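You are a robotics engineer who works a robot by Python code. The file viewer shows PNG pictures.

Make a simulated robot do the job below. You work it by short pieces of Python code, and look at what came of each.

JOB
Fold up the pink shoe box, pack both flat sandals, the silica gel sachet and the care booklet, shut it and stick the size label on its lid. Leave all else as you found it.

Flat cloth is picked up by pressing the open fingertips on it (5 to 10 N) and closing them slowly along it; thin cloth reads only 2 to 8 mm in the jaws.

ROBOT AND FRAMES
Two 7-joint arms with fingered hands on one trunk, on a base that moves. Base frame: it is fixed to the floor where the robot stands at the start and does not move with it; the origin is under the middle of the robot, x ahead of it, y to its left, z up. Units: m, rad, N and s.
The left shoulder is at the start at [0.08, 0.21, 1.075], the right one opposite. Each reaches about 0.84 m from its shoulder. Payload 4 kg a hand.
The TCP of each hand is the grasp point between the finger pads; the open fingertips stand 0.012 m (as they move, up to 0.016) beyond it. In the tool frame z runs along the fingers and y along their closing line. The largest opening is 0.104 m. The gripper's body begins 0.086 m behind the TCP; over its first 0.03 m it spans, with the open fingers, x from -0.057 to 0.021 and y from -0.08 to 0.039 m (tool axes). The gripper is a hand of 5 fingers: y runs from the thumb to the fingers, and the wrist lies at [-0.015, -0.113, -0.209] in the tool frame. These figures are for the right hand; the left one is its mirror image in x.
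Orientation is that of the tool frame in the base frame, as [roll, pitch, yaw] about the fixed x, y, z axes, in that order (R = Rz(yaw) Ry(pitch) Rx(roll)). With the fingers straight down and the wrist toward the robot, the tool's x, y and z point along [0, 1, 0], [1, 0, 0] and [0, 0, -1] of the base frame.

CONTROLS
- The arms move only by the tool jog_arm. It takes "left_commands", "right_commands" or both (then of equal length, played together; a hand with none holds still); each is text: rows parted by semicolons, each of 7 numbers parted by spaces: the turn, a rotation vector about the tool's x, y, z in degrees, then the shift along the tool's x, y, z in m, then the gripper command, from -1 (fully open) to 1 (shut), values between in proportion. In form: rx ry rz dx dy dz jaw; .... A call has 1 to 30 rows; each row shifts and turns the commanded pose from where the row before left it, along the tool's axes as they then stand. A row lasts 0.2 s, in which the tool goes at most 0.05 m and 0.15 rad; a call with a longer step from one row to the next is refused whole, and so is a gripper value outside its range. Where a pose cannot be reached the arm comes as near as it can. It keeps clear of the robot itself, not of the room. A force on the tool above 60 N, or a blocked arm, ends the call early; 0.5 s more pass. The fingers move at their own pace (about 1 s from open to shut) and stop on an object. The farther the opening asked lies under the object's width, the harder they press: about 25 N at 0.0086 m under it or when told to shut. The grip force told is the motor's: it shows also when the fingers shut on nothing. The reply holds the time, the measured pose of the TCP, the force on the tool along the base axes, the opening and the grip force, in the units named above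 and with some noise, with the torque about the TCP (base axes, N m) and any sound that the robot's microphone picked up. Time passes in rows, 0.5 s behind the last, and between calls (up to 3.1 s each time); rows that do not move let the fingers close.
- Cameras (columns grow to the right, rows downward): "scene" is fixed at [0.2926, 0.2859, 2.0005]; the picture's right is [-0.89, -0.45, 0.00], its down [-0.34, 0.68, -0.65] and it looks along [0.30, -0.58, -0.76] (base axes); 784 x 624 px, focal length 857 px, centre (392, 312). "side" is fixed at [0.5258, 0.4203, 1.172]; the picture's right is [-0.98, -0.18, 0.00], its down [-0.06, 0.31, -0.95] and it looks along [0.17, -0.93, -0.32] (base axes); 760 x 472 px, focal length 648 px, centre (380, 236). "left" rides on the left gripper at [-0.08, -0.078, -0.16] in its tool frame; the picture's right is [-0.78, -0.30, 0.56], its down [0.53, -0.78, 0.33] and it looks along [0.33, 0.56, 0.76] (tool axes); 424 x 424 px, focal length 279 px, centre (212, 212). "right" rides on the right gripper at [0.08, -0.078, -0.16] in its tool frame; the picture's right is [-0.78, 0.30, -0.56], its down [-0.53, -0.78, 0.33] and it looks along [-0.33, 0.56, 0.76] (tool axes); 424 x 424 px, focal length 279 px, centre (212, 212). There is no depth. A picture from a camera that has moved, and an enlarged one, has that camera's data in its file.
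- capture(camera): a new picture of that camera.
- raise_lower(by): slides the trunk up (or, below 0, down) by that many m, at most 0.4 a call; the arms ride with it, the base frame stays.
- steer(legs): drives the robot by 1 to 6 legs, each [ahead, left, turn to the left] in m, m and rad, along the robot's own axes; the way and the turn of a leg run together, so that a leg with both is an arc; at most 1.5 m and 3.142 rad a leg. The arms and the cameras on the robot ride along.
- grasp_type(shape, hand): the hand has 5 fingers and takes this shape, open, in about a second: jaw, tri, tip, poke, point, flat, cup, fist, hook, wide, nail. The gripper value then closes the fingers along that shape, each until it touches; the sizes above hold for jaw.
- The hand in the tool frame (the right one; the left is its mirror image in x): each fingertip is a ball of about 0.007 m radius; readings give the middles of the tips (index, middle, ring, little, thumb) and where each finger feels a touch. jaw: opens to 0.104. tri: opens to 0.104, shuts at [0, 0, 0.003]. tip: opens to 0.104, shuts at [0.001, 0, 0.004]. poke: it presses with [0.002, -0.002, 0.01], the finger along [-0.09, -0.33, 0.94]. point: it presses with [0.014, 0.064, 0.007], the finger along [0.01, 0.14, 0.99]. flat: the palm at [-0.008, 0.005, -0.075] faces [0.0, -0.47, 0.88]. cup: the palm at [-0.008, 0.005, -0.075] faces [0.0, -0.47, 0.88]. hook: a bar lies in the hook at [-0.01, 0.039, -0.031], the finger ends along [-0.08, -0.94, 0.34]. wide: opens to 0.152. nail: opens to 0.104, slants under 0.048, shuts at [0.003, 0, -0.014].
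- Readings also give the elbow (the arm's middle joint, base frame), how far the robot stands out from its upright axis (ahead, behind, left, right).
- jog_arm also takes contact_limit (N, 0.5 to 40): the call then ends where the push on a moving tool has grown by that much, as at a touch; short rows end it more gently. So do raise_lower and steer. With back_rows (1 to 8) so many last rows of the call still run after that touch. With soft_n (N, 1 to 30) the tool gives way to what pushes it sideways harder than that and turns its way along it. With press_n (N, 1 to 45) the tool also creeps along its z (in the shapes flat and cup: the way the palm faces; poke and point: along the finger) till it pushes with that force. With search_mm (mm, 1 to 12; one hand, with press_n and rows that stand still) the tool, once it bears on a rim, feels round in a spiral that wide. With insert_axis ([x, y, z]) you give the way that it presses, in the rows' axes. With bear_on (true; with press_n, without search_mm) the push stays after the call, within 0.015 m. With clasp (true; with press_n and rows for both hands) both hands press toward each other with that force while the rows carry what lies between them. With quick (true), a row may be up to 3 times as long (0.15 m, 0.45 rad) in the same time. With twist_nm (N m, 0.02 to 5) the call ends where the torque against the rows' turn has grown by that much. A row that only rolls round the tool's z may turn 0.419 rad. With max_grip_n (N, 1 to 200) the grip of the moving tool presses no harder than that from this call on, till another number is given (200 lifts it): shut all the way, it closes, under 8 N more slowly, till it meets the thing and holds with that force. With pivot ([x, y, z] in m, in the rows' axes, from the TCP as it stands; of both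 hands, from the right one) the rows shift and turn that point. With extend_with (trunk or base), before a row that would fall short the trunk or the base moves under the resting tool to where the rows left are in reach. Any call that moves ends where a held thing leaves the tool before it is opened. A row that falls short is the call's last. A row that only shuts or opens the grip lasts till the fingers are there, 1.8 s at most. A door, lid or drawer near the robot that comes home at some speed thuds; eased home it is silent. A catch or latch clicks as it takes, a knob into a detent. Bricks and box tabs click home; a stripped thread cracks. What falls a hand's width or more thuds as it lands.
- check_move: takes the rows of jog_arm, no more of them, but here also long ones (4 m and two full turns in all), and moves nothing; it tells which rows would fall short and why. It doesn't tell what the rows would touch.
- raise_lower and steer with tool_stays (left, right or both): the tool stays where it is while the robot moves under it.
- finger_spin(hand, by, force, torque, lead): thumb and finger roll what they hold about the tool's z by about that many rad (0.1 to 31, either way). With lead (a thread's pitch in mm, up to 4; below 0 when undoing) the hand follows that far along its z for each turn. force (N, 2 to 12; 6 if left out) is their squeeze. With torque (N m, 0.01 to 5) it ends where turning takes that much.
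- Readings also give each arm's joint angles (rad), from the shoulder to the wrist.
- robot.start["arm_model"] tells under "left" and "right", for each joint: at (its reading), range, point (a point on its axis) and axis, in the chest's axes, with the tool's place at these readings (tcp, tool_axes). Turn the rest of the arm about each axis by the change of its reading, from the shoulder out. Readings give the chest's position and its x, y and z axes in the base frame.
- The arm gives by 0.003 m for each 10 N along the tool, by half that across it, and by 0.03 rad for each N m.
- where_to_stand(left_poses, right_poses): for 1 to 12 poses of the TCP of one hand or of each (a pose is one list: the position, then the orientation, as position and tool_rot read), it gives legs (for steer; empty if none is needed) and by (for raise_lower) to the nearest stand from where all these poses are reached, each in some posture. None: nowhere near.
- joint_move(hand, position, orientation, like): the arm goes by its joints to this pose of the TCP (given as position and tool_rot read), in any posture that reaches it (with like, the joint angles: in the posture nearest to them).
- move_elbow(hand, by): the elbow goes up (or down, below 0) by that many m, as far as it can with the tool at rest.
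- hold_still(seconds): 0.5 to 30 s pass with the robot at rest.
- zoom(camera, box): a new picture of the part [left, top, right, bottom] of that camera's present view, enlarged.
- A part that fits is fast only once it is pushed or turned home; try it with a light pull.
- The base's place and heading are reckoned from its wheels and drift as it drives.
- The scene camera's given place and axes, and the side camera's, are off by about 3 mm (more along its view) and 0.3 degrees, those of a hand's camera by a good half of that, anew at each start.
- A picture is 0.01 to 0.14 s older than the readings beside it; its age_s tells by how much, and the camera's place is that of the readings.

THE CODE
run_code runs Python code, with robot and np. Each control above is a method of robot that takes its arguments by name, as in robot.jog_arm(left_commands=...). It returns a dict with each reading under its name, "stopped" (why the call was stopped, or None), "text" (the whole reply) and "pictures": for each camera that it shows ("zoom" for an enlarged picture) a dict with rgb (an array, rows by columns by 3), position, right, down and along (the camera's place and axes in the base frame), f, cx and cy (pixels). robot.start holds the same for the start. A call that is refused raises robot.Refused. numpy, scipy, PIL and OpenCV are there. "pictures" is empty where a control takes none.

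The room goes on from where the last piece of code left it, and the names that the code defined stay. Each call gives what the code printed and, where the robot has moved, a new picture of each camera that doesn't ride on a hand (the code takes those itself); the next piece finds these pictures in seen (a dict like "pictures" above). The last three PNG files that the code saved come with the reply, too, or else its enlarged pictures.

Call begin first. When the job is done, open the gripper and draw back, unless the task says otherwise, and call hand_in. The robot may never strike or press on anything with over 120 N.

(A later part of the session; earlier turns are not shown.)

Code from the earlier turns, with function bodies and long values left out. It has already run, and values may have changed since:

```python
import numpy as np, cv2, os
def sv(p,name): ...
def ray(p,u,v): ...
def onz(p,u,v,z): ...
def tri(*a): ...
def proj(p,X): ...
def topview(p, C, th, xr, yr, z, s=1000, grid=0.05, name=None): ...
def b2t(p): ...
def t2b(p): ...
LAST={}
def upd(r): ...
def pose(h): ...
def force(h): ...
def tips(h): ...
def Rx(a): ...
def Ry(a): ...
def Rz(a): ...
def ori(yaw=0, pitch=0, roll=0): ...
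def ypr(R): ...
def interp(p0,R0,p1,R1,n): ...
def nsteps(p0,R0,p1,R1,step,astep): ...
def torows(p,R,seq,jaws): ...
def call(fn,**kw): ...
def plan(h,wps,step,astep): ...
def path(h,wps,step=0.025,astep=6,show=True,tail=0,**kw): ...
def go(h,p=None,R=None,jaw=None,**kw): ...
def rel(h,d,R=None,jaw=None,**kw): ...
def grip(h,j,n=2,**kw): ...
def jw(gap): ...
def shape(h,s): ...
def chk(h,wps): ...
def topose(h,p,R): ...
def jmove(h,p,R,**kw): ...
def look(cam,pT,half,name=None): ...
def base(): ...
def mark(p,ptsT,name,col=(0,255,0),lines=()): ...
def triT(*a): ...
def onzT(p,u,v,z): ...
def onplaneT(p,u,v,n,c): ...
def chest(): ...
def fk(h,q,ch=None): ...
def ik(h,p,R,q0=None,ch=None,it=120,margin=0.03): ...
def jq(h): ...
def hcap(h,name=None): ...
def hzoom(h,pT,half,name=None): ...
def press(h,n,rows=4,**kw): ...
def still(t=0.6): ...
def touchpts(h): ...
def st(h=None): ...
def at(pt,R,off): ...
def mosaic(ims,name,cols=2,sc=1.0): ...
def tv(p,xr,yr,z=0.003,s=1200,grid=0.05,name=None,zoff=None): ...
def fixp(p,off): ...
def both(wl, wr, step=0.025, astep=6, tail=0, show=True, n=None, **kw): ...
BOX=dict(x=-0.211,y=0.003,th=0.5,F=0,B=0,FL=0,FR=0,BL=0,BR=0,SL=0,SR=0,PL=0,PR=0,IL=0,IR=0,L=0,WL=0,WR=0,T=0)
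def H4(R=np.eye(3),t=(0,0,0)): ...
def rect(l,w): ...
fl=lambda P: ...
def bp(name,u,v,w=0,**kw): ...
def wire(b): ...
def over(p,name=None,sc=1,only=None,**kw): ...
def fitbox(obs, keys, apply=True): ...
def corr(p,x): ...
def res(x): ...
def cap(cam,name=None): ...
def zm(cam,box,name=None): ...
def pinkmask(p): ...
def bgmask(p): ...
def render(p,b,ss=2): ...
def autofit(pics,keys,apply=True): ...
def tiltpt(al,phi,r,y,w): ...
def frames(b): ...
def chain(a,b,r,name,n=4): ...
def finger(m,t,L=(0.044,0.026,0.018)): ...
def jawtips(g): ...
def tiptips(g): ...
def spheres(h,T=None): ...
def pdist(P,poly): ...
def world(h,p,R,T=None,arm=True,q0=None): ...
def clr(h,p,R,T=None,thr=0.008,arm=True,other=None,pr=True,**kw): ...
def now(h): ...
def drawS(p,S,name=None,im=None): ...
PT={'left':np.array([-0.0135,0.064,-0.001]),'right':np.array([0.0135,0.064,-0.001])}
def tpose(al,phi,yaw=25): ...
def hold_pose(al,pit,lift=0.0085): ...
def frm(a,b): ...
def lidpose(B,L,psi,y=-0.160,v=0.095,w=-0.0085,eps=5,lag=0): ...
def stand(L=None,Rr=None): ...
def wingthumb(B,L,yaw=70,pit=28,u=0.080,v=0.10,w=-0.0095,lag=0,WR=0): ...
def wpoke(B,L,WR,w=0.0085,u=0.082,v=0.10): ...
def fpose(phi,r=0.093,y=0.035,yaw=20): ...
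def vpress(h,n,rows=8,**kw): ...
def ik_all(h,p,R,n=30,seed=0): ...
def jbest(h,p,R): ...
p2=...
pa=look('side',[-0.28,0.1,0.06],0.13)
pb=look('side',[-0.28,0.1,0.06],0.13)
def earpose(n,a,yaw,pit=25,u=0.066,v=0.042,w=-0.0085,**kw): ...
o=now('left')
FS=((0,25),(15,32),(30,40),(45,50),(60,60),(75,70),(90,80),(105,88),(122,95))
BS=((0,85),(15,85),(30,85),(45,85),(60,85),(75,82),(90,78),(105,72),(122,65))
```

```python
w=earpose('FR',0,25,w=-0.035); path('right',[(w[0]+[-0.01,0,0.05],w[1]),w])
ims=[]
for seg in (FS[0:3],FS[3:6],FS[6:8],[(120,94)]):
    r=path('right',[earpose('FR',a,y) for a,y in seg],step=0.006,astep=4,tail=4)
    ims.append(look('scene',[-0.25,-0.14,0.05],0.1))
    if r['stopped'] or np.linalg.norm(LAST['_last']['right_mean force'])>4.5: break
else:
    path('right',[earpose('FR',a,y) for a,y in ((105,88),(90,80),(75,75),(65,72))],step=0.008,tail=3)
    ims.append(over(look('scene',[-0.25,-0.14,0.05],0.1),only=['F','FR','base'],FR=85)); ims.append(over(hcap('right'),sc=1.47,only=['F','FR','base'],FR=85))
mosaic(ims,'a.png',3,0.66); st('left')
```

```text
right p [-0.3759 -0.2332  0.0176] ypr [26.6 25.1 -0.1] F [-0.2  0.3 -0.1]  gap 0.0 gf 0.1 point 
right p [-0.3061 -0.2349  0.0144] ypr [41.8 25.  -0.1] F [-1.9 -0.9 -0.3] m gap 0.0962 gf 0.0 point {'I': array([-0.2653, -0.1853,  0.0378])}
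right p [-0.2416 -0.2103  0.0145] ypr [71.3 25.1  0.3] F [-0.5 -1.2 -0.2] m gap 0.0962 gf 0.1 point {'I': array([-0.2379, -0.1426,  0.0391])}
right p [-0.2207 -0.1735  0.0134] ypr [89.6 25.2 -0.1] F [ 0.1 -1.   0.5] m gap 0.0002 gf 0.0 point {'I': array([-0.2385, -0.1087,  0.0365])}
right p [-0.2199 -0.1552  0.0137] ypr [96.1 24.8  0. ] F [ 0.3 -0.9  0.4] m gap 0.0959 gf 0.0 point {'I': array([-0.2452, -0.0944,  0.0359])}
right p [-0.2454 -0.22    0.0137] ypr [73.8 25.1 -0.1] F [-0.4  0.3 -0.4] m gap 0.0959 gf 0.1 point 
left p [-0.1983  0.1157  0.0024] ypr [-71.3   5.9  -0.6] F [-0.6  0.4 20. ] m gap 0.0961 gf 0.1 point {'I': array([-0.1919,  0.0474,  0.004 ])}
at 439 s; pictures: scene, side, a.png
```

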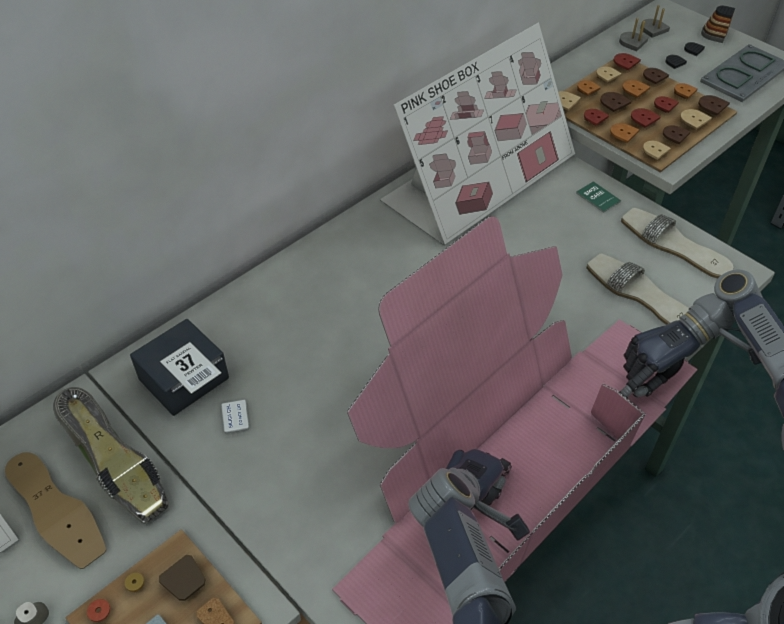

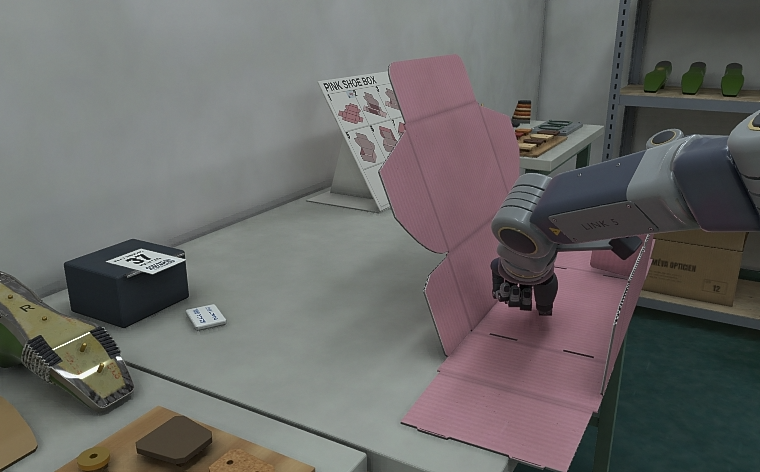

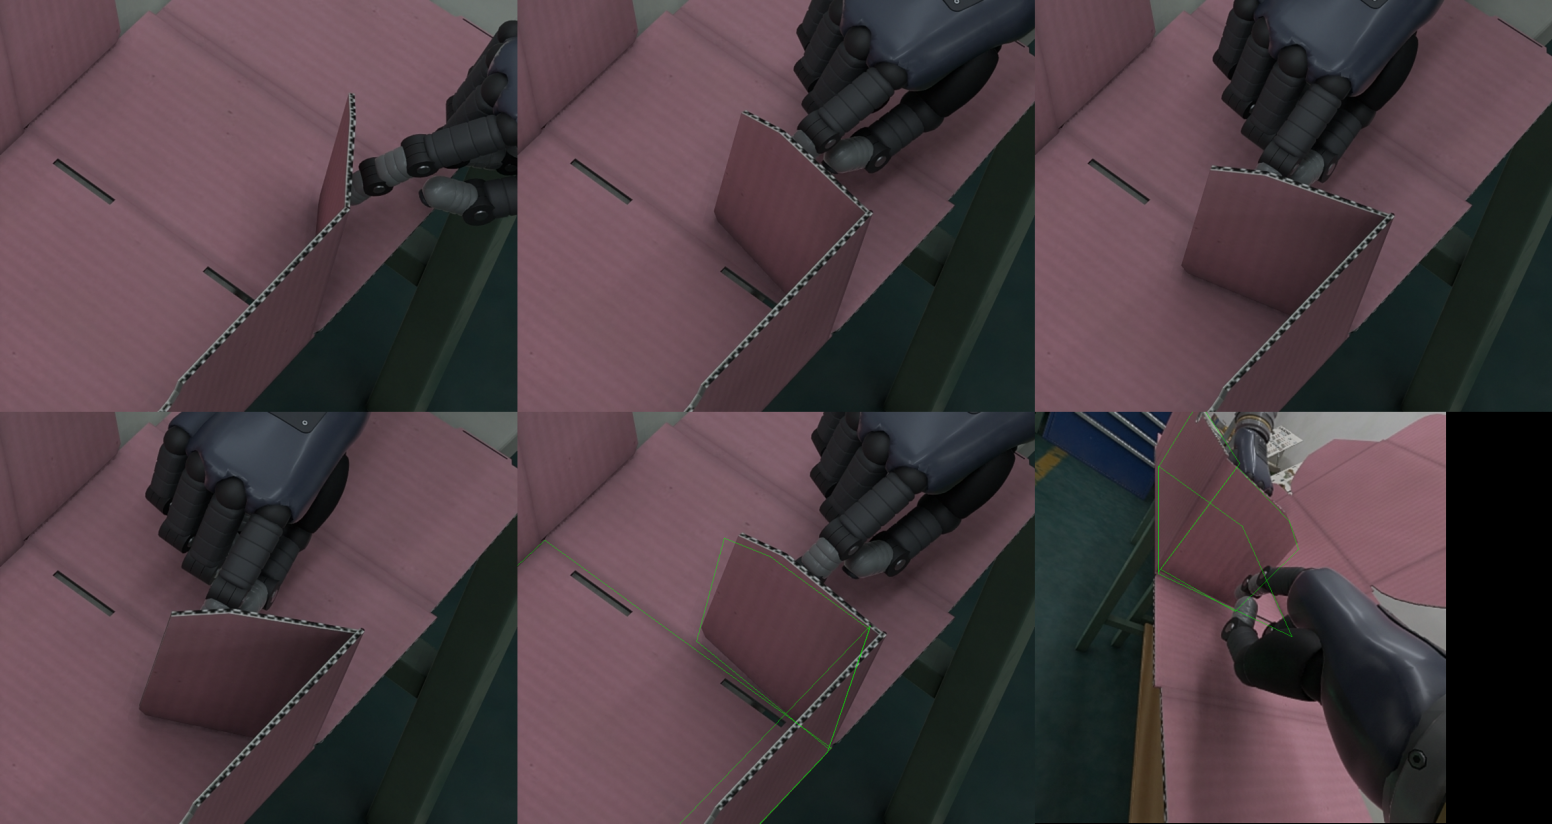

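```python
BOX['F']=89
path('right',[earpose('FR',a,y) for a,y in ((80,76),(100,86),(115,92),(126,96))],step=0.007,tail=3)
path('right',[earpose('FR',a,y) for a,y in ((105,88),(90,80),(70,75))],step=0.01,tail=2)
a=look('scene',[-0.25,-0.14,0.05],0.1)
rel('right',[0.02,-0.04,0.06])
call('steer',legs=[[0.10,-0.02,0]],tool_stays='left'); st(); print(base())
p1=cap('scene');p2=cap('side'); BOX['FR']=88; autofit([p1,p2],['x','y','th','B','L'])
o=now('left')
BS=((0,80,69),(5,85,80),(15,88,86),(30,88,88),(45,88,88),(60,86,88),(75,82,88),(90,78,88),(105,72,88),(125,68,88))
kw=dict(u=0.069,v=0.045)
for a_,y,B in BS: clr('right',*earpose('BR',a_,y,B=B,**kw),'point',other=o,BR=a_,B=B)
w0=earpose('BR',0,80,B=69,w=-0.018,**kw); wp=(w0[0]+[-0.005,-0.045,0.0],w0[1])
clr('right',*wp,'point',thr=0.02);clr('right',*w0,'point',thr=0.02)
chk('right',[(wp[0]+[-0.06,-0.02,0.03],wp[1]),wp,w0]+[earpose('BR',a_,y,B=B,**kw) for a_,y,B in BS])
mosaic([over(a,only=['F','FR','base']),over(p1)],'a.png')
```

```text
right p [-0.2213 -0.1505  0.0174] ypr [97.2 24.8  0.3] F [ 0.7 -1.3 -0.2] m gap 0.0959 gf 0.2 point {'I': array([-0.247 , -0.089 ,  0.0414])}
right p [-0.2419 -0.2147  0.0152] ypr [76.7 25.   0. ] F [0.1 0.3 0. ] m gap 0.0 gf 0.0 point 
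right p [-0.2196 -0.2537  0.0751] ypr [76.8 25.   0.1] F [-0.4 -0.   0.2]  gap 0.0 gf 0.1 point 
left p [-0.1986  0.1149  0.0026] ypr [-71.2   5.9  -0.4] F [ 0.3  2.2 22.3]  gap 0.0961 gf 0.3 point {'I': array([-0.1926,  0.0486,  0.0047])}
right p [-0.1199 -0.2738  0.0753] ypr [76.8 25.   0.1] F [ 0.2  1.1 -0.2]  gap 0.0 gf 0.1 point 
(array([-0.6234, -0.0127]), np.float64(0.3100576985334496), 1.2279)
{'x': -0.2156, 'y': 0.0151, 'th': 1.625, 'B': 69.0, 'L': -1.75} 4184
r [-0.092 -0.25   0.013] [81.6 25.  -0. ] I2/BR:-7 I3/BR:-6 I1/BR:5
r [-0.101 -0.25   0.017] [86.6 25.   0. ] I2/BR:-2 I3/BR:-1 I1/BR:6
r [-0.115 -0.249  0.019] [89.6 25.   0. ] I3/BR:0 I2/BR:1
r [-0.134 -0.245  0.019] [89.6 25.   0. ] I3/BR:0 I2/BR:4
r [-0.15  -0.236  0.02 ] [89.6 25.   0. ] I3/BR:0 I2/BR:7
r [-0.165 -0.224  0.02 ] [87.6 25.   0. ] I3/BR:-0 I2/BR:8
r [-0.178 -0.209  0.021] [83.6 25.   0. ] I3/BR:-0
r [-0.187 -0.192  0.021] [79.6 25.   0. ] I3/BR:0
r [-0.194 -0.174  0.021] [73.6 25.   0. ] I3/BR:0
r [-0.191 -0.15   0.021] [69.6 25.   0. ] I3/BR:0 T3/FR:4
r [-0.088 -0.294  0.009] [81.6 25.  -0. ]  IK!0.006
r [-0.083 -0.249  0.009] [81.6 25.  -0. ] I2/BR:0 I3/BR:4 I1/BR:5 T3/BR:12
right hand would fall short: row 4 (row 4: joint 4 at its end (1 is at the shoulder); short by 0.005 m and 0.0 rad; another posture of the arm reaches the last pose; with extend_with the robot looks for a place from which the rows are in reach)
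right fingertips at the last pose, as now bent (base frame): [[0.407, -0.575, 0.827], [0.369, -0.658, 0.849], [0.378, -0.671, 0.853], [0.385, -0.68, 0.857], [0.378, -0.604, 0.838]]
at 449 s; pictures: scene, side, a.png
```

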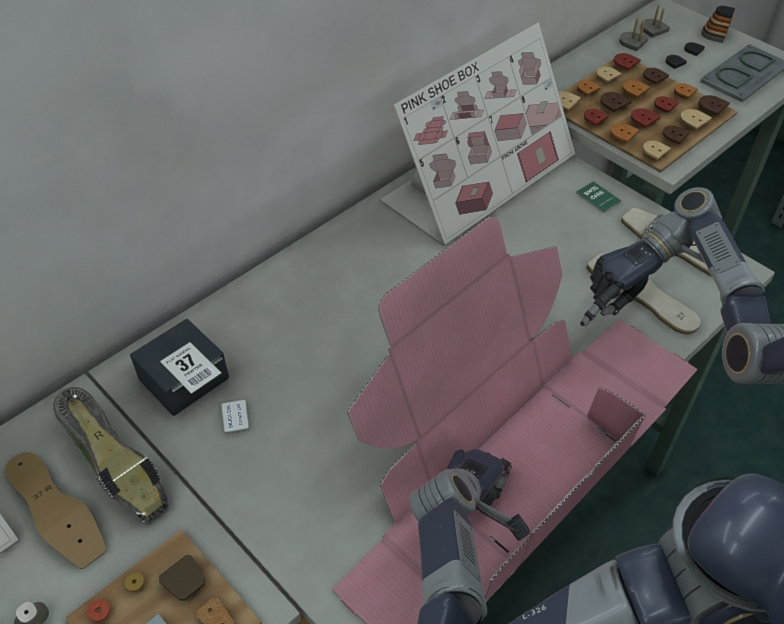

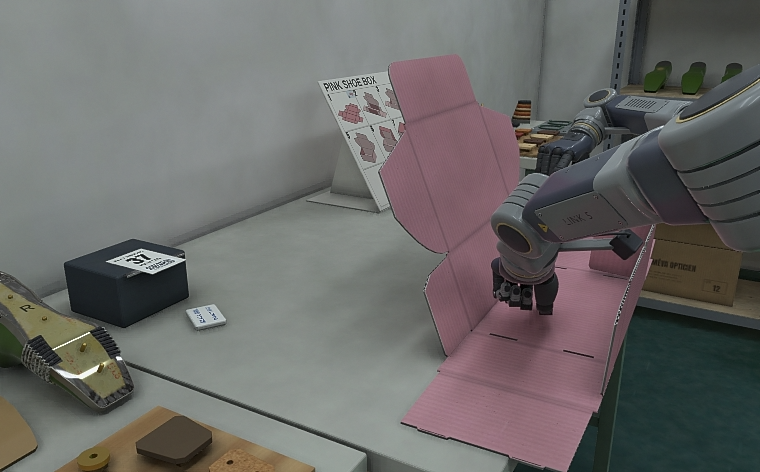

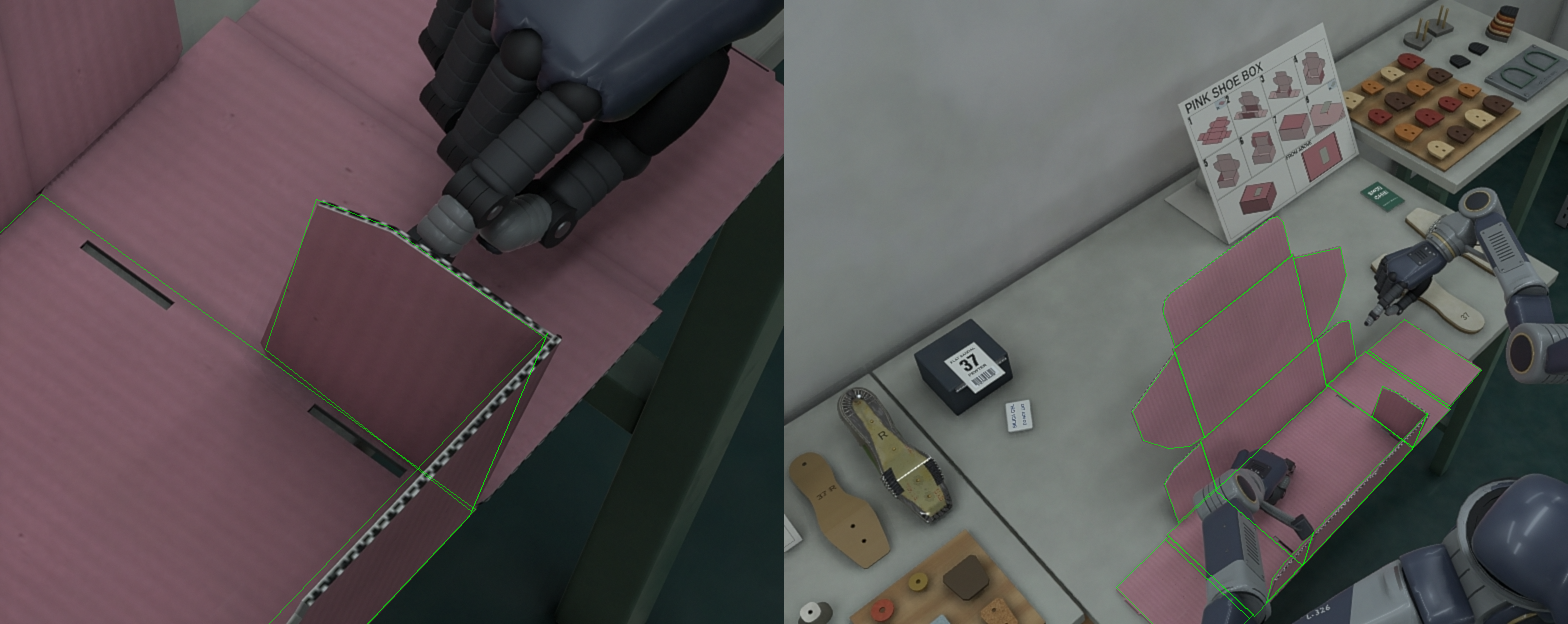

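```python
call('raise_lower',by=-0.035,tool_stays='left'); st('left')
BS=((0,80,69),(5,85,80),(15,88,86),(30,88,88),(45,88,88),(60,86,88),(75,84,88),(90,82,88),(105,80,88),(125,78,88))
Wb=[earpose('BR',a_,y,B=B,**kw) for a_,y,B in BS]
r=chk('right',[(wp[0]+[-0.0,-0.0,0.03],wp[1]),wp,w0]+Wb)
if 'every row' in r['text']:
    path('right',[(wp[0]+[-0.0,-0.0,0.03],wp[1]),wp]); path('right',[w0],step=0.008,tail=2)
    ims=[]
    for seg in (Wb[0:3],Wb[3:6],Wb[6:9]):
        r=path('right',seg,step=0.006,astep=4,tail=4)
        ims.append(look('scene',[-0.17,-0.14,0.05],0.1))
        if r['stopped'] or np.linalg.norm(LAST['_last']['right_mean force'])>4.5: break
    mosaic(ims,'a.png',3,0.66); st('left')
    p1=cap('scene');p2=cap('side'); BOX.update(B=86,BR=105); autofit([p1,p2],['x','y','th','B','L'])
```

```text
left p [-0.1987  0.115   0.0025] ypr [-71.1   5.9  -0.5] F [-0.   1.9 19.6]  gap 0.0961 gf 0.1 point {'I': array([-0.1921,  0.0467,  0.004 ])}
every row is in reach
right fingertips at the last pose, as now bent (base frame): [[0.405, -0.575, 0.827], [0.383, -0.662, 0.849], [0.393, -0.674, 0.853], [0.403, -0.682, 0.857], [0.382, -0.608, 0.838]]
right p [-0.0895 -0.2936  0.0093] ypr [81.3 25.1  0.3] F [-0.1 -0.3 -0.1]  gap 0.0 gf 0.0 point 
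right p [-0.0837 -0.2494  0.0083] ypr [81.9 24.8  0.1] F [ 0.1 -0.2  0.2] m gap 0.0 gf 0.0 point 
right p [-0.115  -0.2486  0.0191] ypr [89.7 25.  -0.3] F [ 1.2  0.4 -0.2] m gap 0.0 gf 0.1 point {'I': array([-0.1358, -0.1907,  0.0463])}
right p [-0.1665 -0.2254  0.0202] ypr [87.9 25.1  0. ] F [ 0.6 -0.9  0.3] m gap 0.0957 gf 0.1 point {'I': array([-0.1819, -0.1609,  0.0442])}
right p [-0.1861 -0.1738  0.0211] ypr [81.1 25.1  0.2] F [ 0.  -1.2  0.2] m gap 0.0957 gf 0.0 point {'I': array([-0.1858, -0.1075,  0.0459])}
left p [-0.1985  0.1152  0.0024] ypr [-71.3   5.8  -0.5] F [ 0.5  2.3 19.3] m gap 0.0001 gf 0.1 point {'I': array([-0.1924,  0.0473,  0.0042])}
{'x': -0.2166, 'y': 0.0159, 'th': 1.625, 'B': 82.75, 'L': -0.25} 5833
at 463 s; pictures: scene, side, a.png
```

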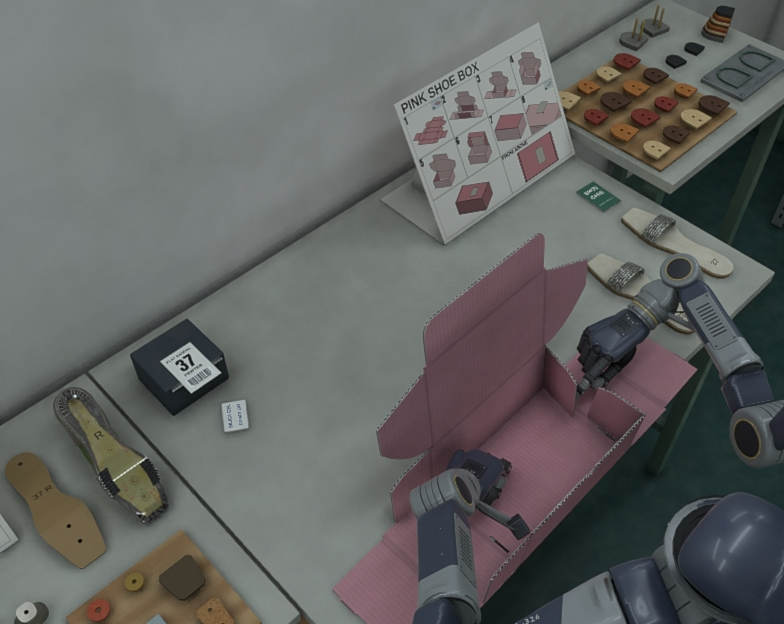

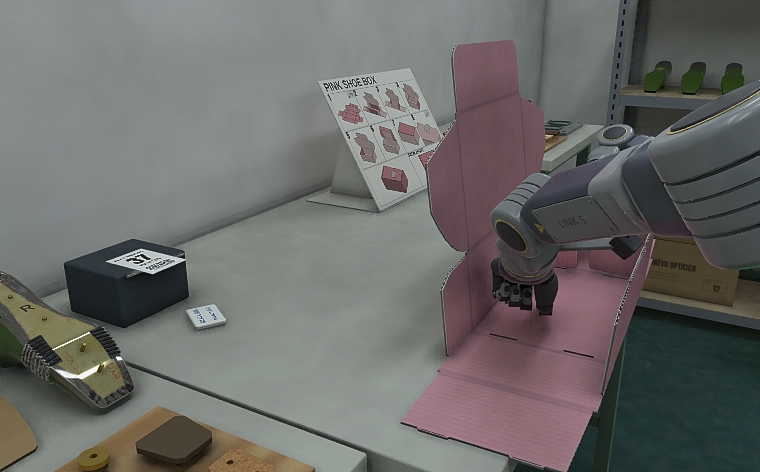

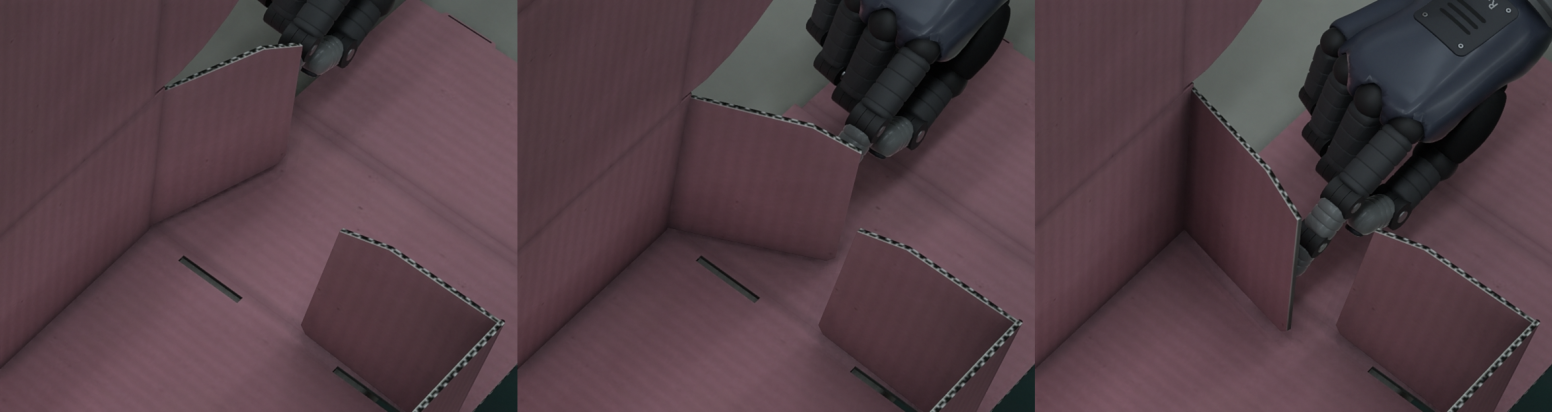

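```python
BOX['B']=83
kw=dict(u=0.066,v=0.045)
clr('right',*earpose('BR',126,80,**kw),'point',BR=126)
path('right',[earpose('BR',a_,y,**kw) for a_,y in ((110,80),(118,80),(126,80))],step=0.005,tail=3)
a=look('scene',[-0.17,-0.14,0.05],0.1)
path('right',[earpose('BR',a_,y,**kw) for a_,y in ((110,80),(95,80),(80,82),(70,84))],step=0.008,tail=3)
rel('right',[0,-0.03,0.0])
b=look('scene',[-0.17,-0.14,0.05],0.1)
mosaic([over(a,only=['B','BR','base'],BR=126),over(b,only=['B','BR','base'],BR=88)],'a.png')
```

```text
r [-0.173 -0.15   0.025] [81.6 25.  -0. ] I3/BR:-0
right p [-0.1713 -0.1493  0.026 ] ypr [81.8 24.8 -0.3] F [-0.6 -0.8  0.4] m gap 0.0957 gf 0.1 point {'I': array([-0.1722, -0.0838,  0.0504])}
right p [-0.1677 -0.213   0.0251] ypr [85.7 25.2  0.2] F [0.3 0.1 0.1] m gap 0.0957 gf 0.0 point 
right p [-0.1678 -0.2419  0.0263] ypr [85.9 25.5  0.2] F [-0.8  0.2  0.4]  gap 0.0957 gf 0.0 point
at 469 s; pictures: scene, side, a.png
```

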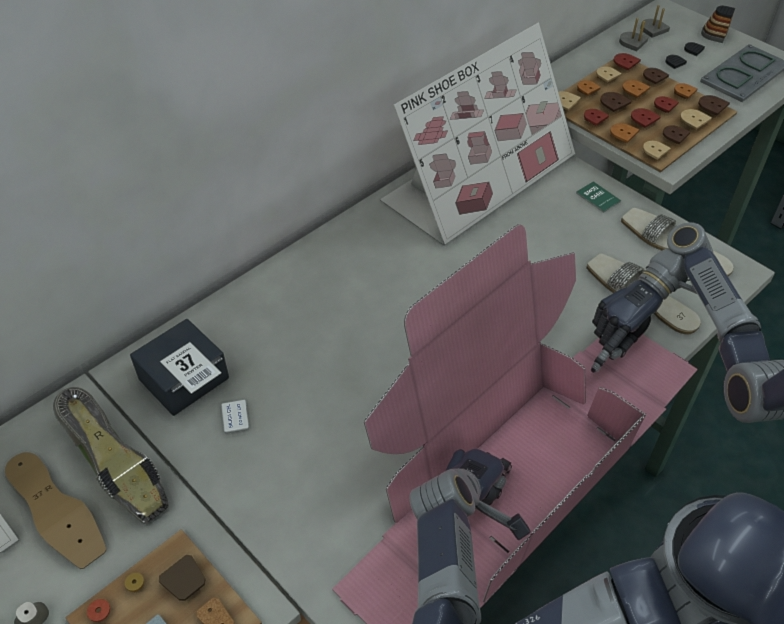

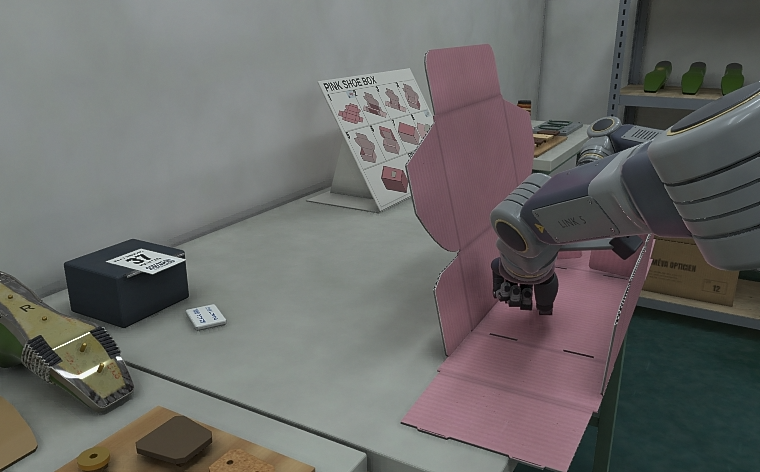

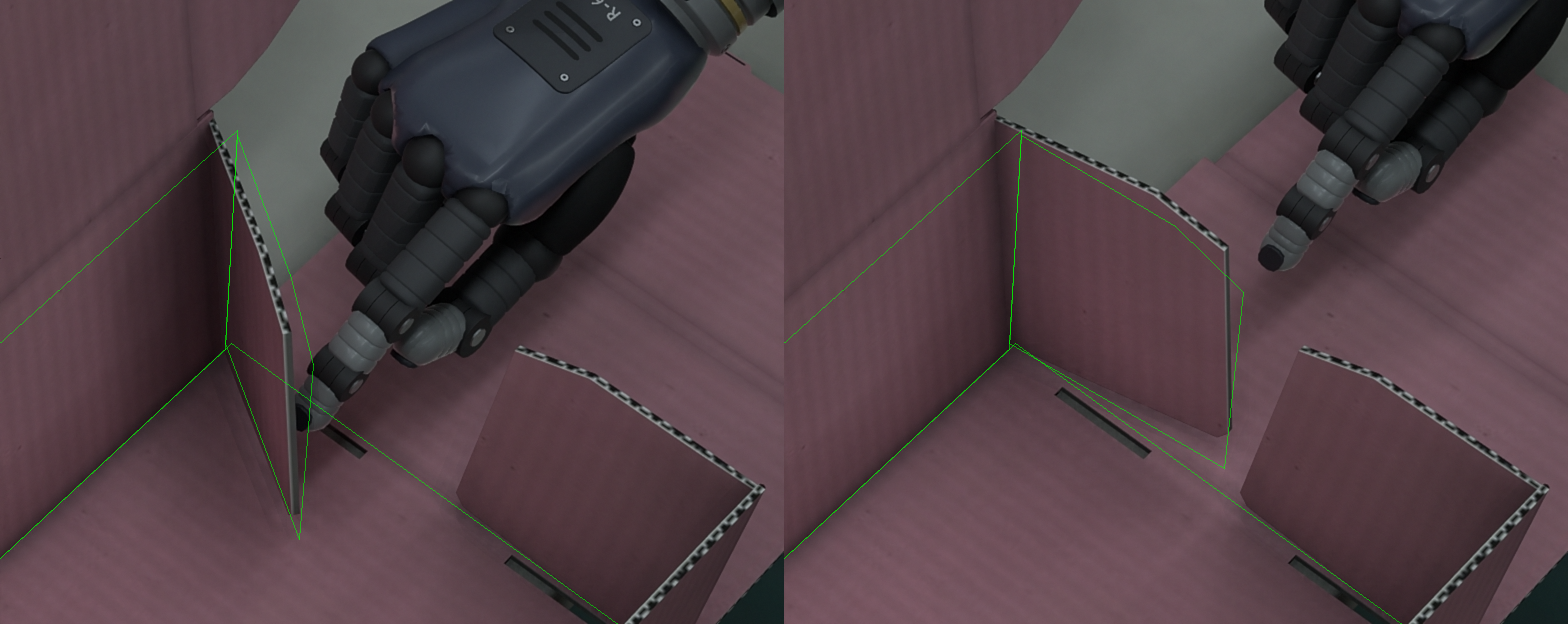

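```python
p1=cap('scene');p2=cap('side'); BOX.update(B=77,BR=85); autofit([p1,p2],['B','L','WR'])
fitbox([(b,'BR',0.084,0.089,1227-784,247),(b,'BR',0.084,0.003,1229-784,437),(b,'BR',0.058,0.101,1159-784,193),(b,'BR',0.0,0.104,998-784,118),
        (b,'FR',0.084,-0.089,1301-784,349),(b,'FR',0.0,-0.104,1545-784,488)],['B','BR','F','FR'])
over(b,'a.png',only=['B','BR','base','F','FR'])
```

```text
{'B': 77.0, 'L': -0.75, 'WR': 5.75} 5669
{'B': 77.178, 'BR': 84.2715, 'F': 88.0242, 'FR': 88.3642} res mm [ 0.9  0.7  1.5  1.  -1.2 -0.5 -1.1  0.8  0.3  0.3 -1.8  2.1]
at 469 s; pictures: a.png
```

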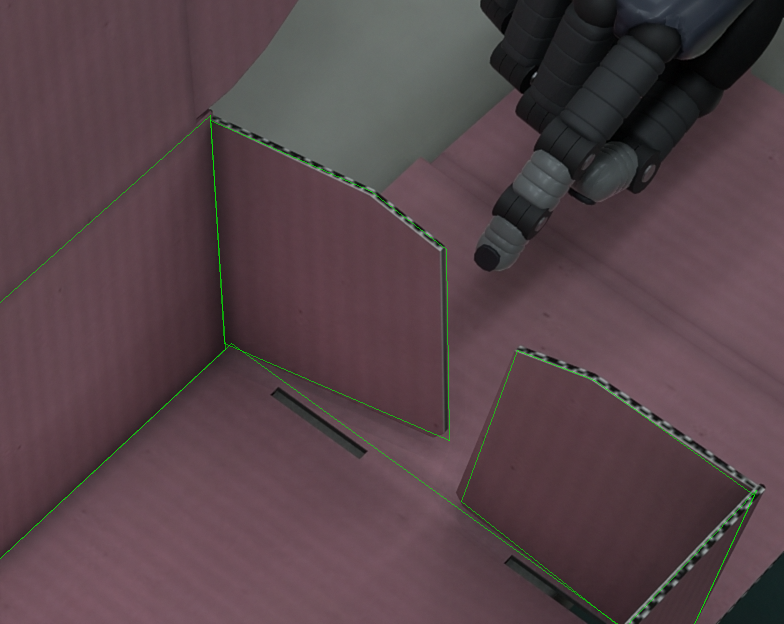

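```python
path('right',[earpose('BR',a_,y,**kw) for a_,y in ((75,82),(95,80),(110,80),(122,80),(132,80))],step=0.007,tail=3)
path('right',[earpose('BR',a_,y,**kw) for a_,y in ((115,80),(95,80),(80,82),(72,84))],step=0.01,tail=2)
path('right',[(pose('right')[0]+[0,-0.03,0],),(pose('right')[0]+[-0.02,-0.06,0.13],)])
b=look('scene',[-0.17,-0.14,0.05],0.1); over(b,'a.png',only=['B','BR','base','F','FR'],BR=88)
p1=cap('scene');p2=cap('side'); autofit([p1,p2],['x','y','th','B','L','WR'])
for yaw,pit,yy in ((72,0,-0.02),(75,-8,-0.03),(80,-12,-0.04)):
    R=ori(yaw,pit); clr('right',at(bp('base',0.015,yy,0.0085),R,PT['right']),R,'point',thr=0.025,B=88,BR=89,FR=89)
```

```text
right p [-0.163  -0.1435  0.0285] ypr [81.4 24.6 -0.1] F [-0.5 -1.1 -0.1] m gap 0.0 gf 0.0 point {'I': array([-0.1623, -0.0789,  0.0521])}
right p [-0.1627 -0.209   0.0297] ypr [85.5 25.1  0.2] F [ 0.1 -0.1  0.1] m gap 0.0959 gf 0.0 point 
right p [-0.1809 -0.2707  0.1598] ypr [85.4 25.1  0.2] F [-0.2  0.3 -0.2]  gap 0.0959 gf 0.0 point 
{'x': -0.2151, 'y': 0.0166, 'th': 1.5625, 'B': 76.928, 'L': -4.75, 'WR': 5.0} 5592
r [-0.206 -0.068  0.009] [72. -0.  0.] T0/FR:-3 I3/base:-0 I3/table:3 T1/FR:3 palm/BR:3 T0/BR:6 palm/FR:11 T1/BR:12 I2/base:17 I2/table:20
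r [-0.203 -0.078  0.018] [75. -8.  0.] I3/base:-0 I3/table:3 T0/FR:8 T0/BR:9 T1/FR:14 T1/BR:15 palm/BR:15 I2/base:17 knuck/B:20 I2/table:20
r [-0.197 -0.087  0.022] [ 80. -12.   0.] I3/base:-0 I3/table:3 T0/BR:8 T0/FR:14 knuck/B:14 T1/BR:14 I2/base:17 L1/B:17 knuck/L:18 T1/FR:18
at 478 s; pictures: scene, side, a.png
```

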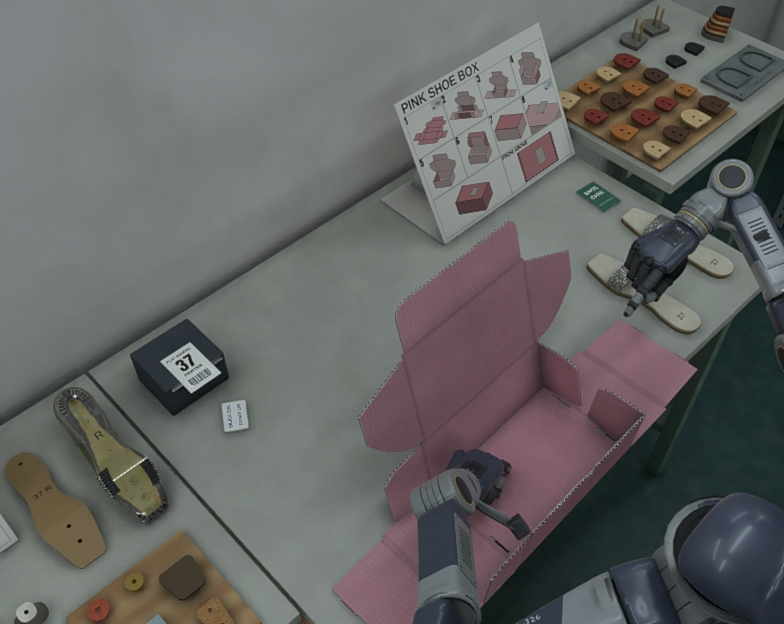

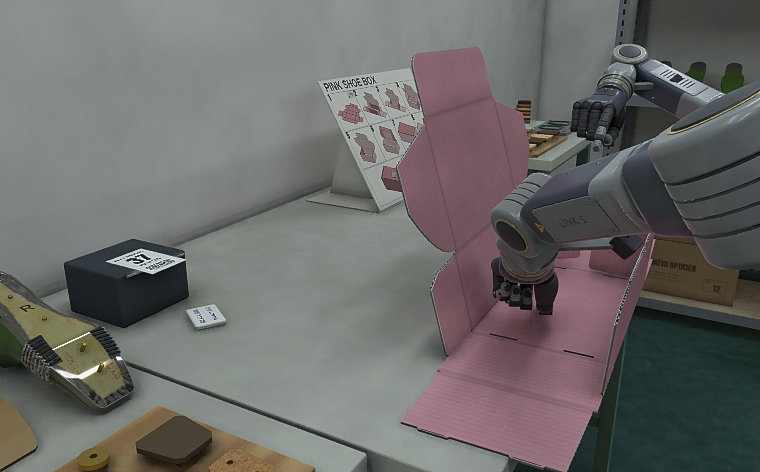

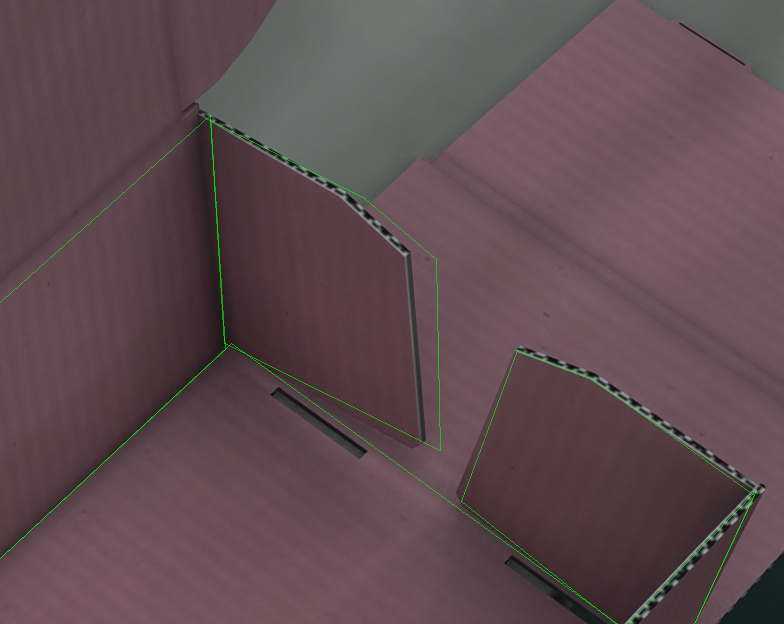

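```python
BOX.update(B=74,L=-1,BR=92)
R=ori(75,-5); wh=(at(bp('base',0.018,-0.002,0.0095),R,PT['right']),R)
clr('right',*wh,'point',thr=0.025,other=now('left'),B=88)
w=[(wh[0]+[0,-0.02,0.17],R),(wh[0]+[0,0,0.10],R),(wh[0]+[0,0,0.02],R)]
r=chk('right',w)
if 'every row' in r['text']:
    path('right',w); go('right',wh[0]+[0,0,0.002],step=0.006,show=False); vpress('right',16,10,bear_on=True)
    rel('left',[0,0,0.03],step=0.006); rel('left',[0,0.01,0.12]); st()
    p1=cap('scene');p2=cap('side'); autofit([p1,p2],['x','y','th','B'])
    o=now('right')
    BS=((0,80,74),(5,85,80),(15,88,84),(30,88,84),(45,88,84),(60,86,84),(75,84,84),(90,82,82),(105,80,80),(118,80,78),(130,80,76))
    kwb=dict(u=0.067,v=0.045)
    for a_,y,B in BS: clr('left',*earpose('BL',a_,y,B=B,**kwb),'point',other=o,BL=a_,B=B)
    w0=earpose('BL',0,80,B=BOX['B'],w=-0.018,**kwb); wp=(w0[0]+[-0.005,0.045,0.0],w0[1])
    Wb=[earpose('BL',a_,y,B=B,**kwb) for a_,y,B in BS]
    chk('left',[(wp[0]+[-0.09,0.0,0.13],wp[1]),(wp[0]+[-0.02,0.0,0.04],wp[1]),wp,w0]+Wb)
```

```text
r [-0.201 -0.05   0.016] [75. -5.  0.] I3/base:1 I3/table:4 knuck/B:18 I2/base:18 palm/BR:21 L1/B:21 I2/table:21 T0/BR:21 knuck/L:23 I3/other I3:23
every row is in reach
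right fingertips at the last pose, as now bent (base frame): [[0.428, -0.469, 0.81], [0.412, -0.536, 0.872], [0.423, -0.545, 0.879], [0.433, -0.553, 0.883], [0.408, -0.491, 0.839]]
right p [-0.2058 -0.0481  0.0355] ypr [75.5 -5.  -0.2] F [-0.3  0.9  0.3]  gap 0.0959 gf 0.0 point 
right p [-0.1974 -0.0522  0.0129] ypr [75.3 -2.9 -0.1] F [-1.6 -4.2 13.3] m gap 0.0 gf 0.0 point {'I': array([-0.1963,  0.0164,  0.0049])}
left p [-0.1996  0.1196  0.0195] ypr [-71.6   2.9  -0.1] F [-0.4  1.   0.5]  gap 0.0 gf 0.0 point 
left p [-0.1989  0.1281  0.1399] ypr [-71.6   2.9   0.1] F [-0.   0.4 -0.4]  gap 0.0 gf 0.1 point 
left p [-0.1989  0.1281  0.1399] ypr [-71.6   2.9   0.1] F [-0.   0.4 -0.4]  gap 0.0 gf 0.1 point 
right p [-0.1981 -0.0512  0.0131] ypr [75.3 -3.   0.1] F [-3.3 -4.5 15.9]  gap 0.0963 gf 0.0 point {'I': array([-0.1968,  0.0198,  0.005 ])}
{'x': -0.2161, 'y': 0.0161, 'th': 1.5625, 'B': 74.5} 4704
l [-0.111  0.285  0.014] [-78.4  25.    0. ] I2/BL:-6 I3/BL:-5 I1/BL:2
l [-0.116  0.285  0.017] [-83.4  25.   -0. ] I2/BL:-2 I3/BL:-1 I1/BL:4
l [-0.128  0.284  0.019] [-86.4  25.    0. ] I3/BL:0 I2/BL:1
l [-0.145  0.278  0.021] [-86.4  25.    0. ] I3/BL:0 I2/BL:4
l [-0.159  0.269  0.023] [-86.4  25.    0. ] I3/BL:0 I2/BL:6
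l [-0.173  0.257  0.024] [-84.4  25.    0. ] I3/BL:-0 I2/BL:7
l [-0.184  0.241  0.025] [-82.4  25.    0. ] I3/BL:-0
l [-0.188  0.224  0.027] [-80.4  25.    0. ] I3/BL:-0
l [-0.188  0.207  0.029] [-78.4  25.    0. ] I3/BL:-0
l [-0.182  0.192  0.031] [-78.4  25.    0. ] I3/BL:0
l [-0.173  0.18   0.031] [-78.4  25.    0. ] I3/BL:-0
every row is in reach
left fingertips at the last pose, as now bent (base frame): [[0.486, -0.376, 0.837], [0.522, -0.293, 0.86], [0.538, -0.29, 0.863], [0.55, -0.29, 0.867], [0.488, -0.336, 0.848]]
at 488 s; pictures: scene, side
```

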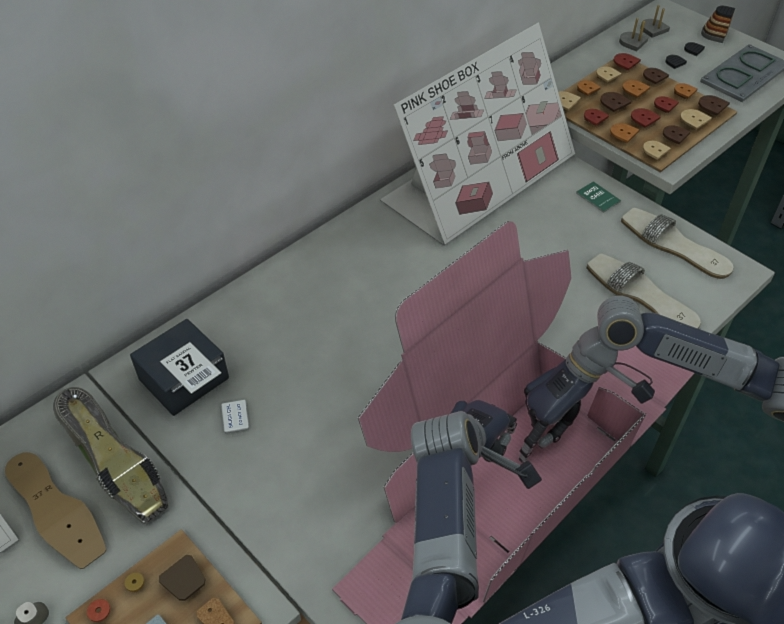

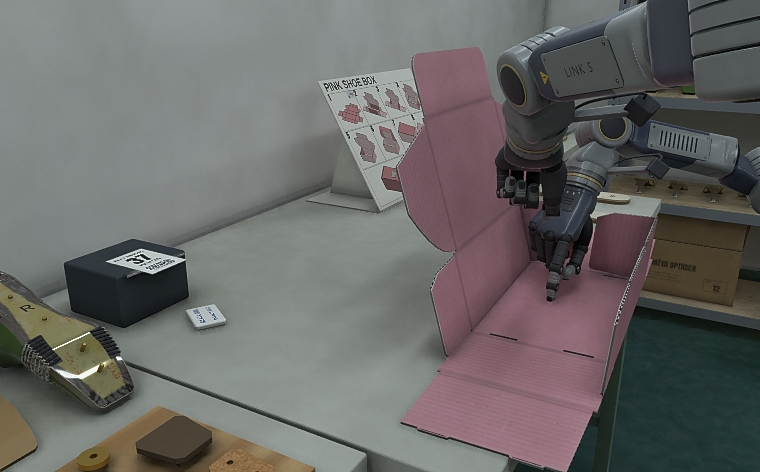

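```python
path('left',[(wp[0]+[-0.09,0.0,0.13],wp[1]),(wp[0]+[-0.02,0.0,0.04],wp[1]),wp]); path('left',[w0],step=0.008,tail=2); print(b2t(LAST['left_elbow']))
ims=[]
for seg in (Wb[0:3],Wb[3:6],Wb[6:9],Wb[9:]):
    r=path('left',seg,step=0.006,astep=4,tail=4)
    ims.append(hcap('right'))
    if r['stopped'] or np.linalg.norm(LAST['_last']['left_mean force'])>4.5: break
else:
    path('left',[earpose('BL',a_,y,B=76,**kwb) for a_,y in ((115,80),(95,80),(80,82),(70,84))],step=0.01,tail=2)
    rel('left',[0,0.03,0]); ims.append(over(hcap('right'),BL=90,only=['B','BL','base']))
mosaic(ims,'a.png',3); st('right')
```

```text
left p [-0.1093  0.3306  0.0101] ypr [-78.6  25.1  -0.3] F [-0.  -0.2 -1. ]  gap 0.0 gf 0.1 point 
left p [-0.1022  0.2853  0.0134] ypr [-78.3  24.7   0.1] F [ 0.1  0.4 -0.2] m gap 0.0 gf 0.0 point 
[-0.3986  0.411   0.2608]
left p [-0.1265  0.2837  0.019 ] ypr [-86.5  25.2   0.1] F [ 0.8  0.2 -0.5] m gap 0.0959 gf 0.1 point {'I': array([-0.1453,  0.2345,  0.0613])}
left p [-0.1732  0.257   0.0253] ypr [-84.6  25.2  -0.1] F [ 0.4  1.  -0. ] m gap 0.0959 gf 0.0 point {'I': array([-0.1865,  0.1929,  0.0496])}
left p [-0.1874  0.206   0.0285] ypr [-78.7  24.8   0.5] F [-0.   1.4  0.2] m gap 0.0002 gf 0.0 point {'I': array([-0.1841,  0.1399,  0.054 ])}
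left p [-0.1728  0.1804  0.0303] ypr [-78.2  25.2  -0.3] F [-0.7  1.1 -0. ] m gap 0.0002 gf 0.1 point {'I': array([-0.1687,  0.1138,  0.0559])}
left p [-0.1729  0.246   0.0327] ypr [-82.4  24.8  -0.3] F [0.5 0.4 0.3] m gap 0.0964 gf 0.1 point 
left p [-0.173   0.2775  0.0335] ypr [-82.4  25.   -0.3] F [-0.3 -0.3  0.3]  gap 0.0964 gf 0.1 point 
right p [-0.1972 -0.0486  0.0125] ypr [75.2 -2.9  0.1] F [-2.  -2.3 14.7]  gap 0.0 gf 0.0 point {'I': array([-0.1939,  0.0205,  0.0044])}
at 509 s; pictures: scene, side, a.png
```

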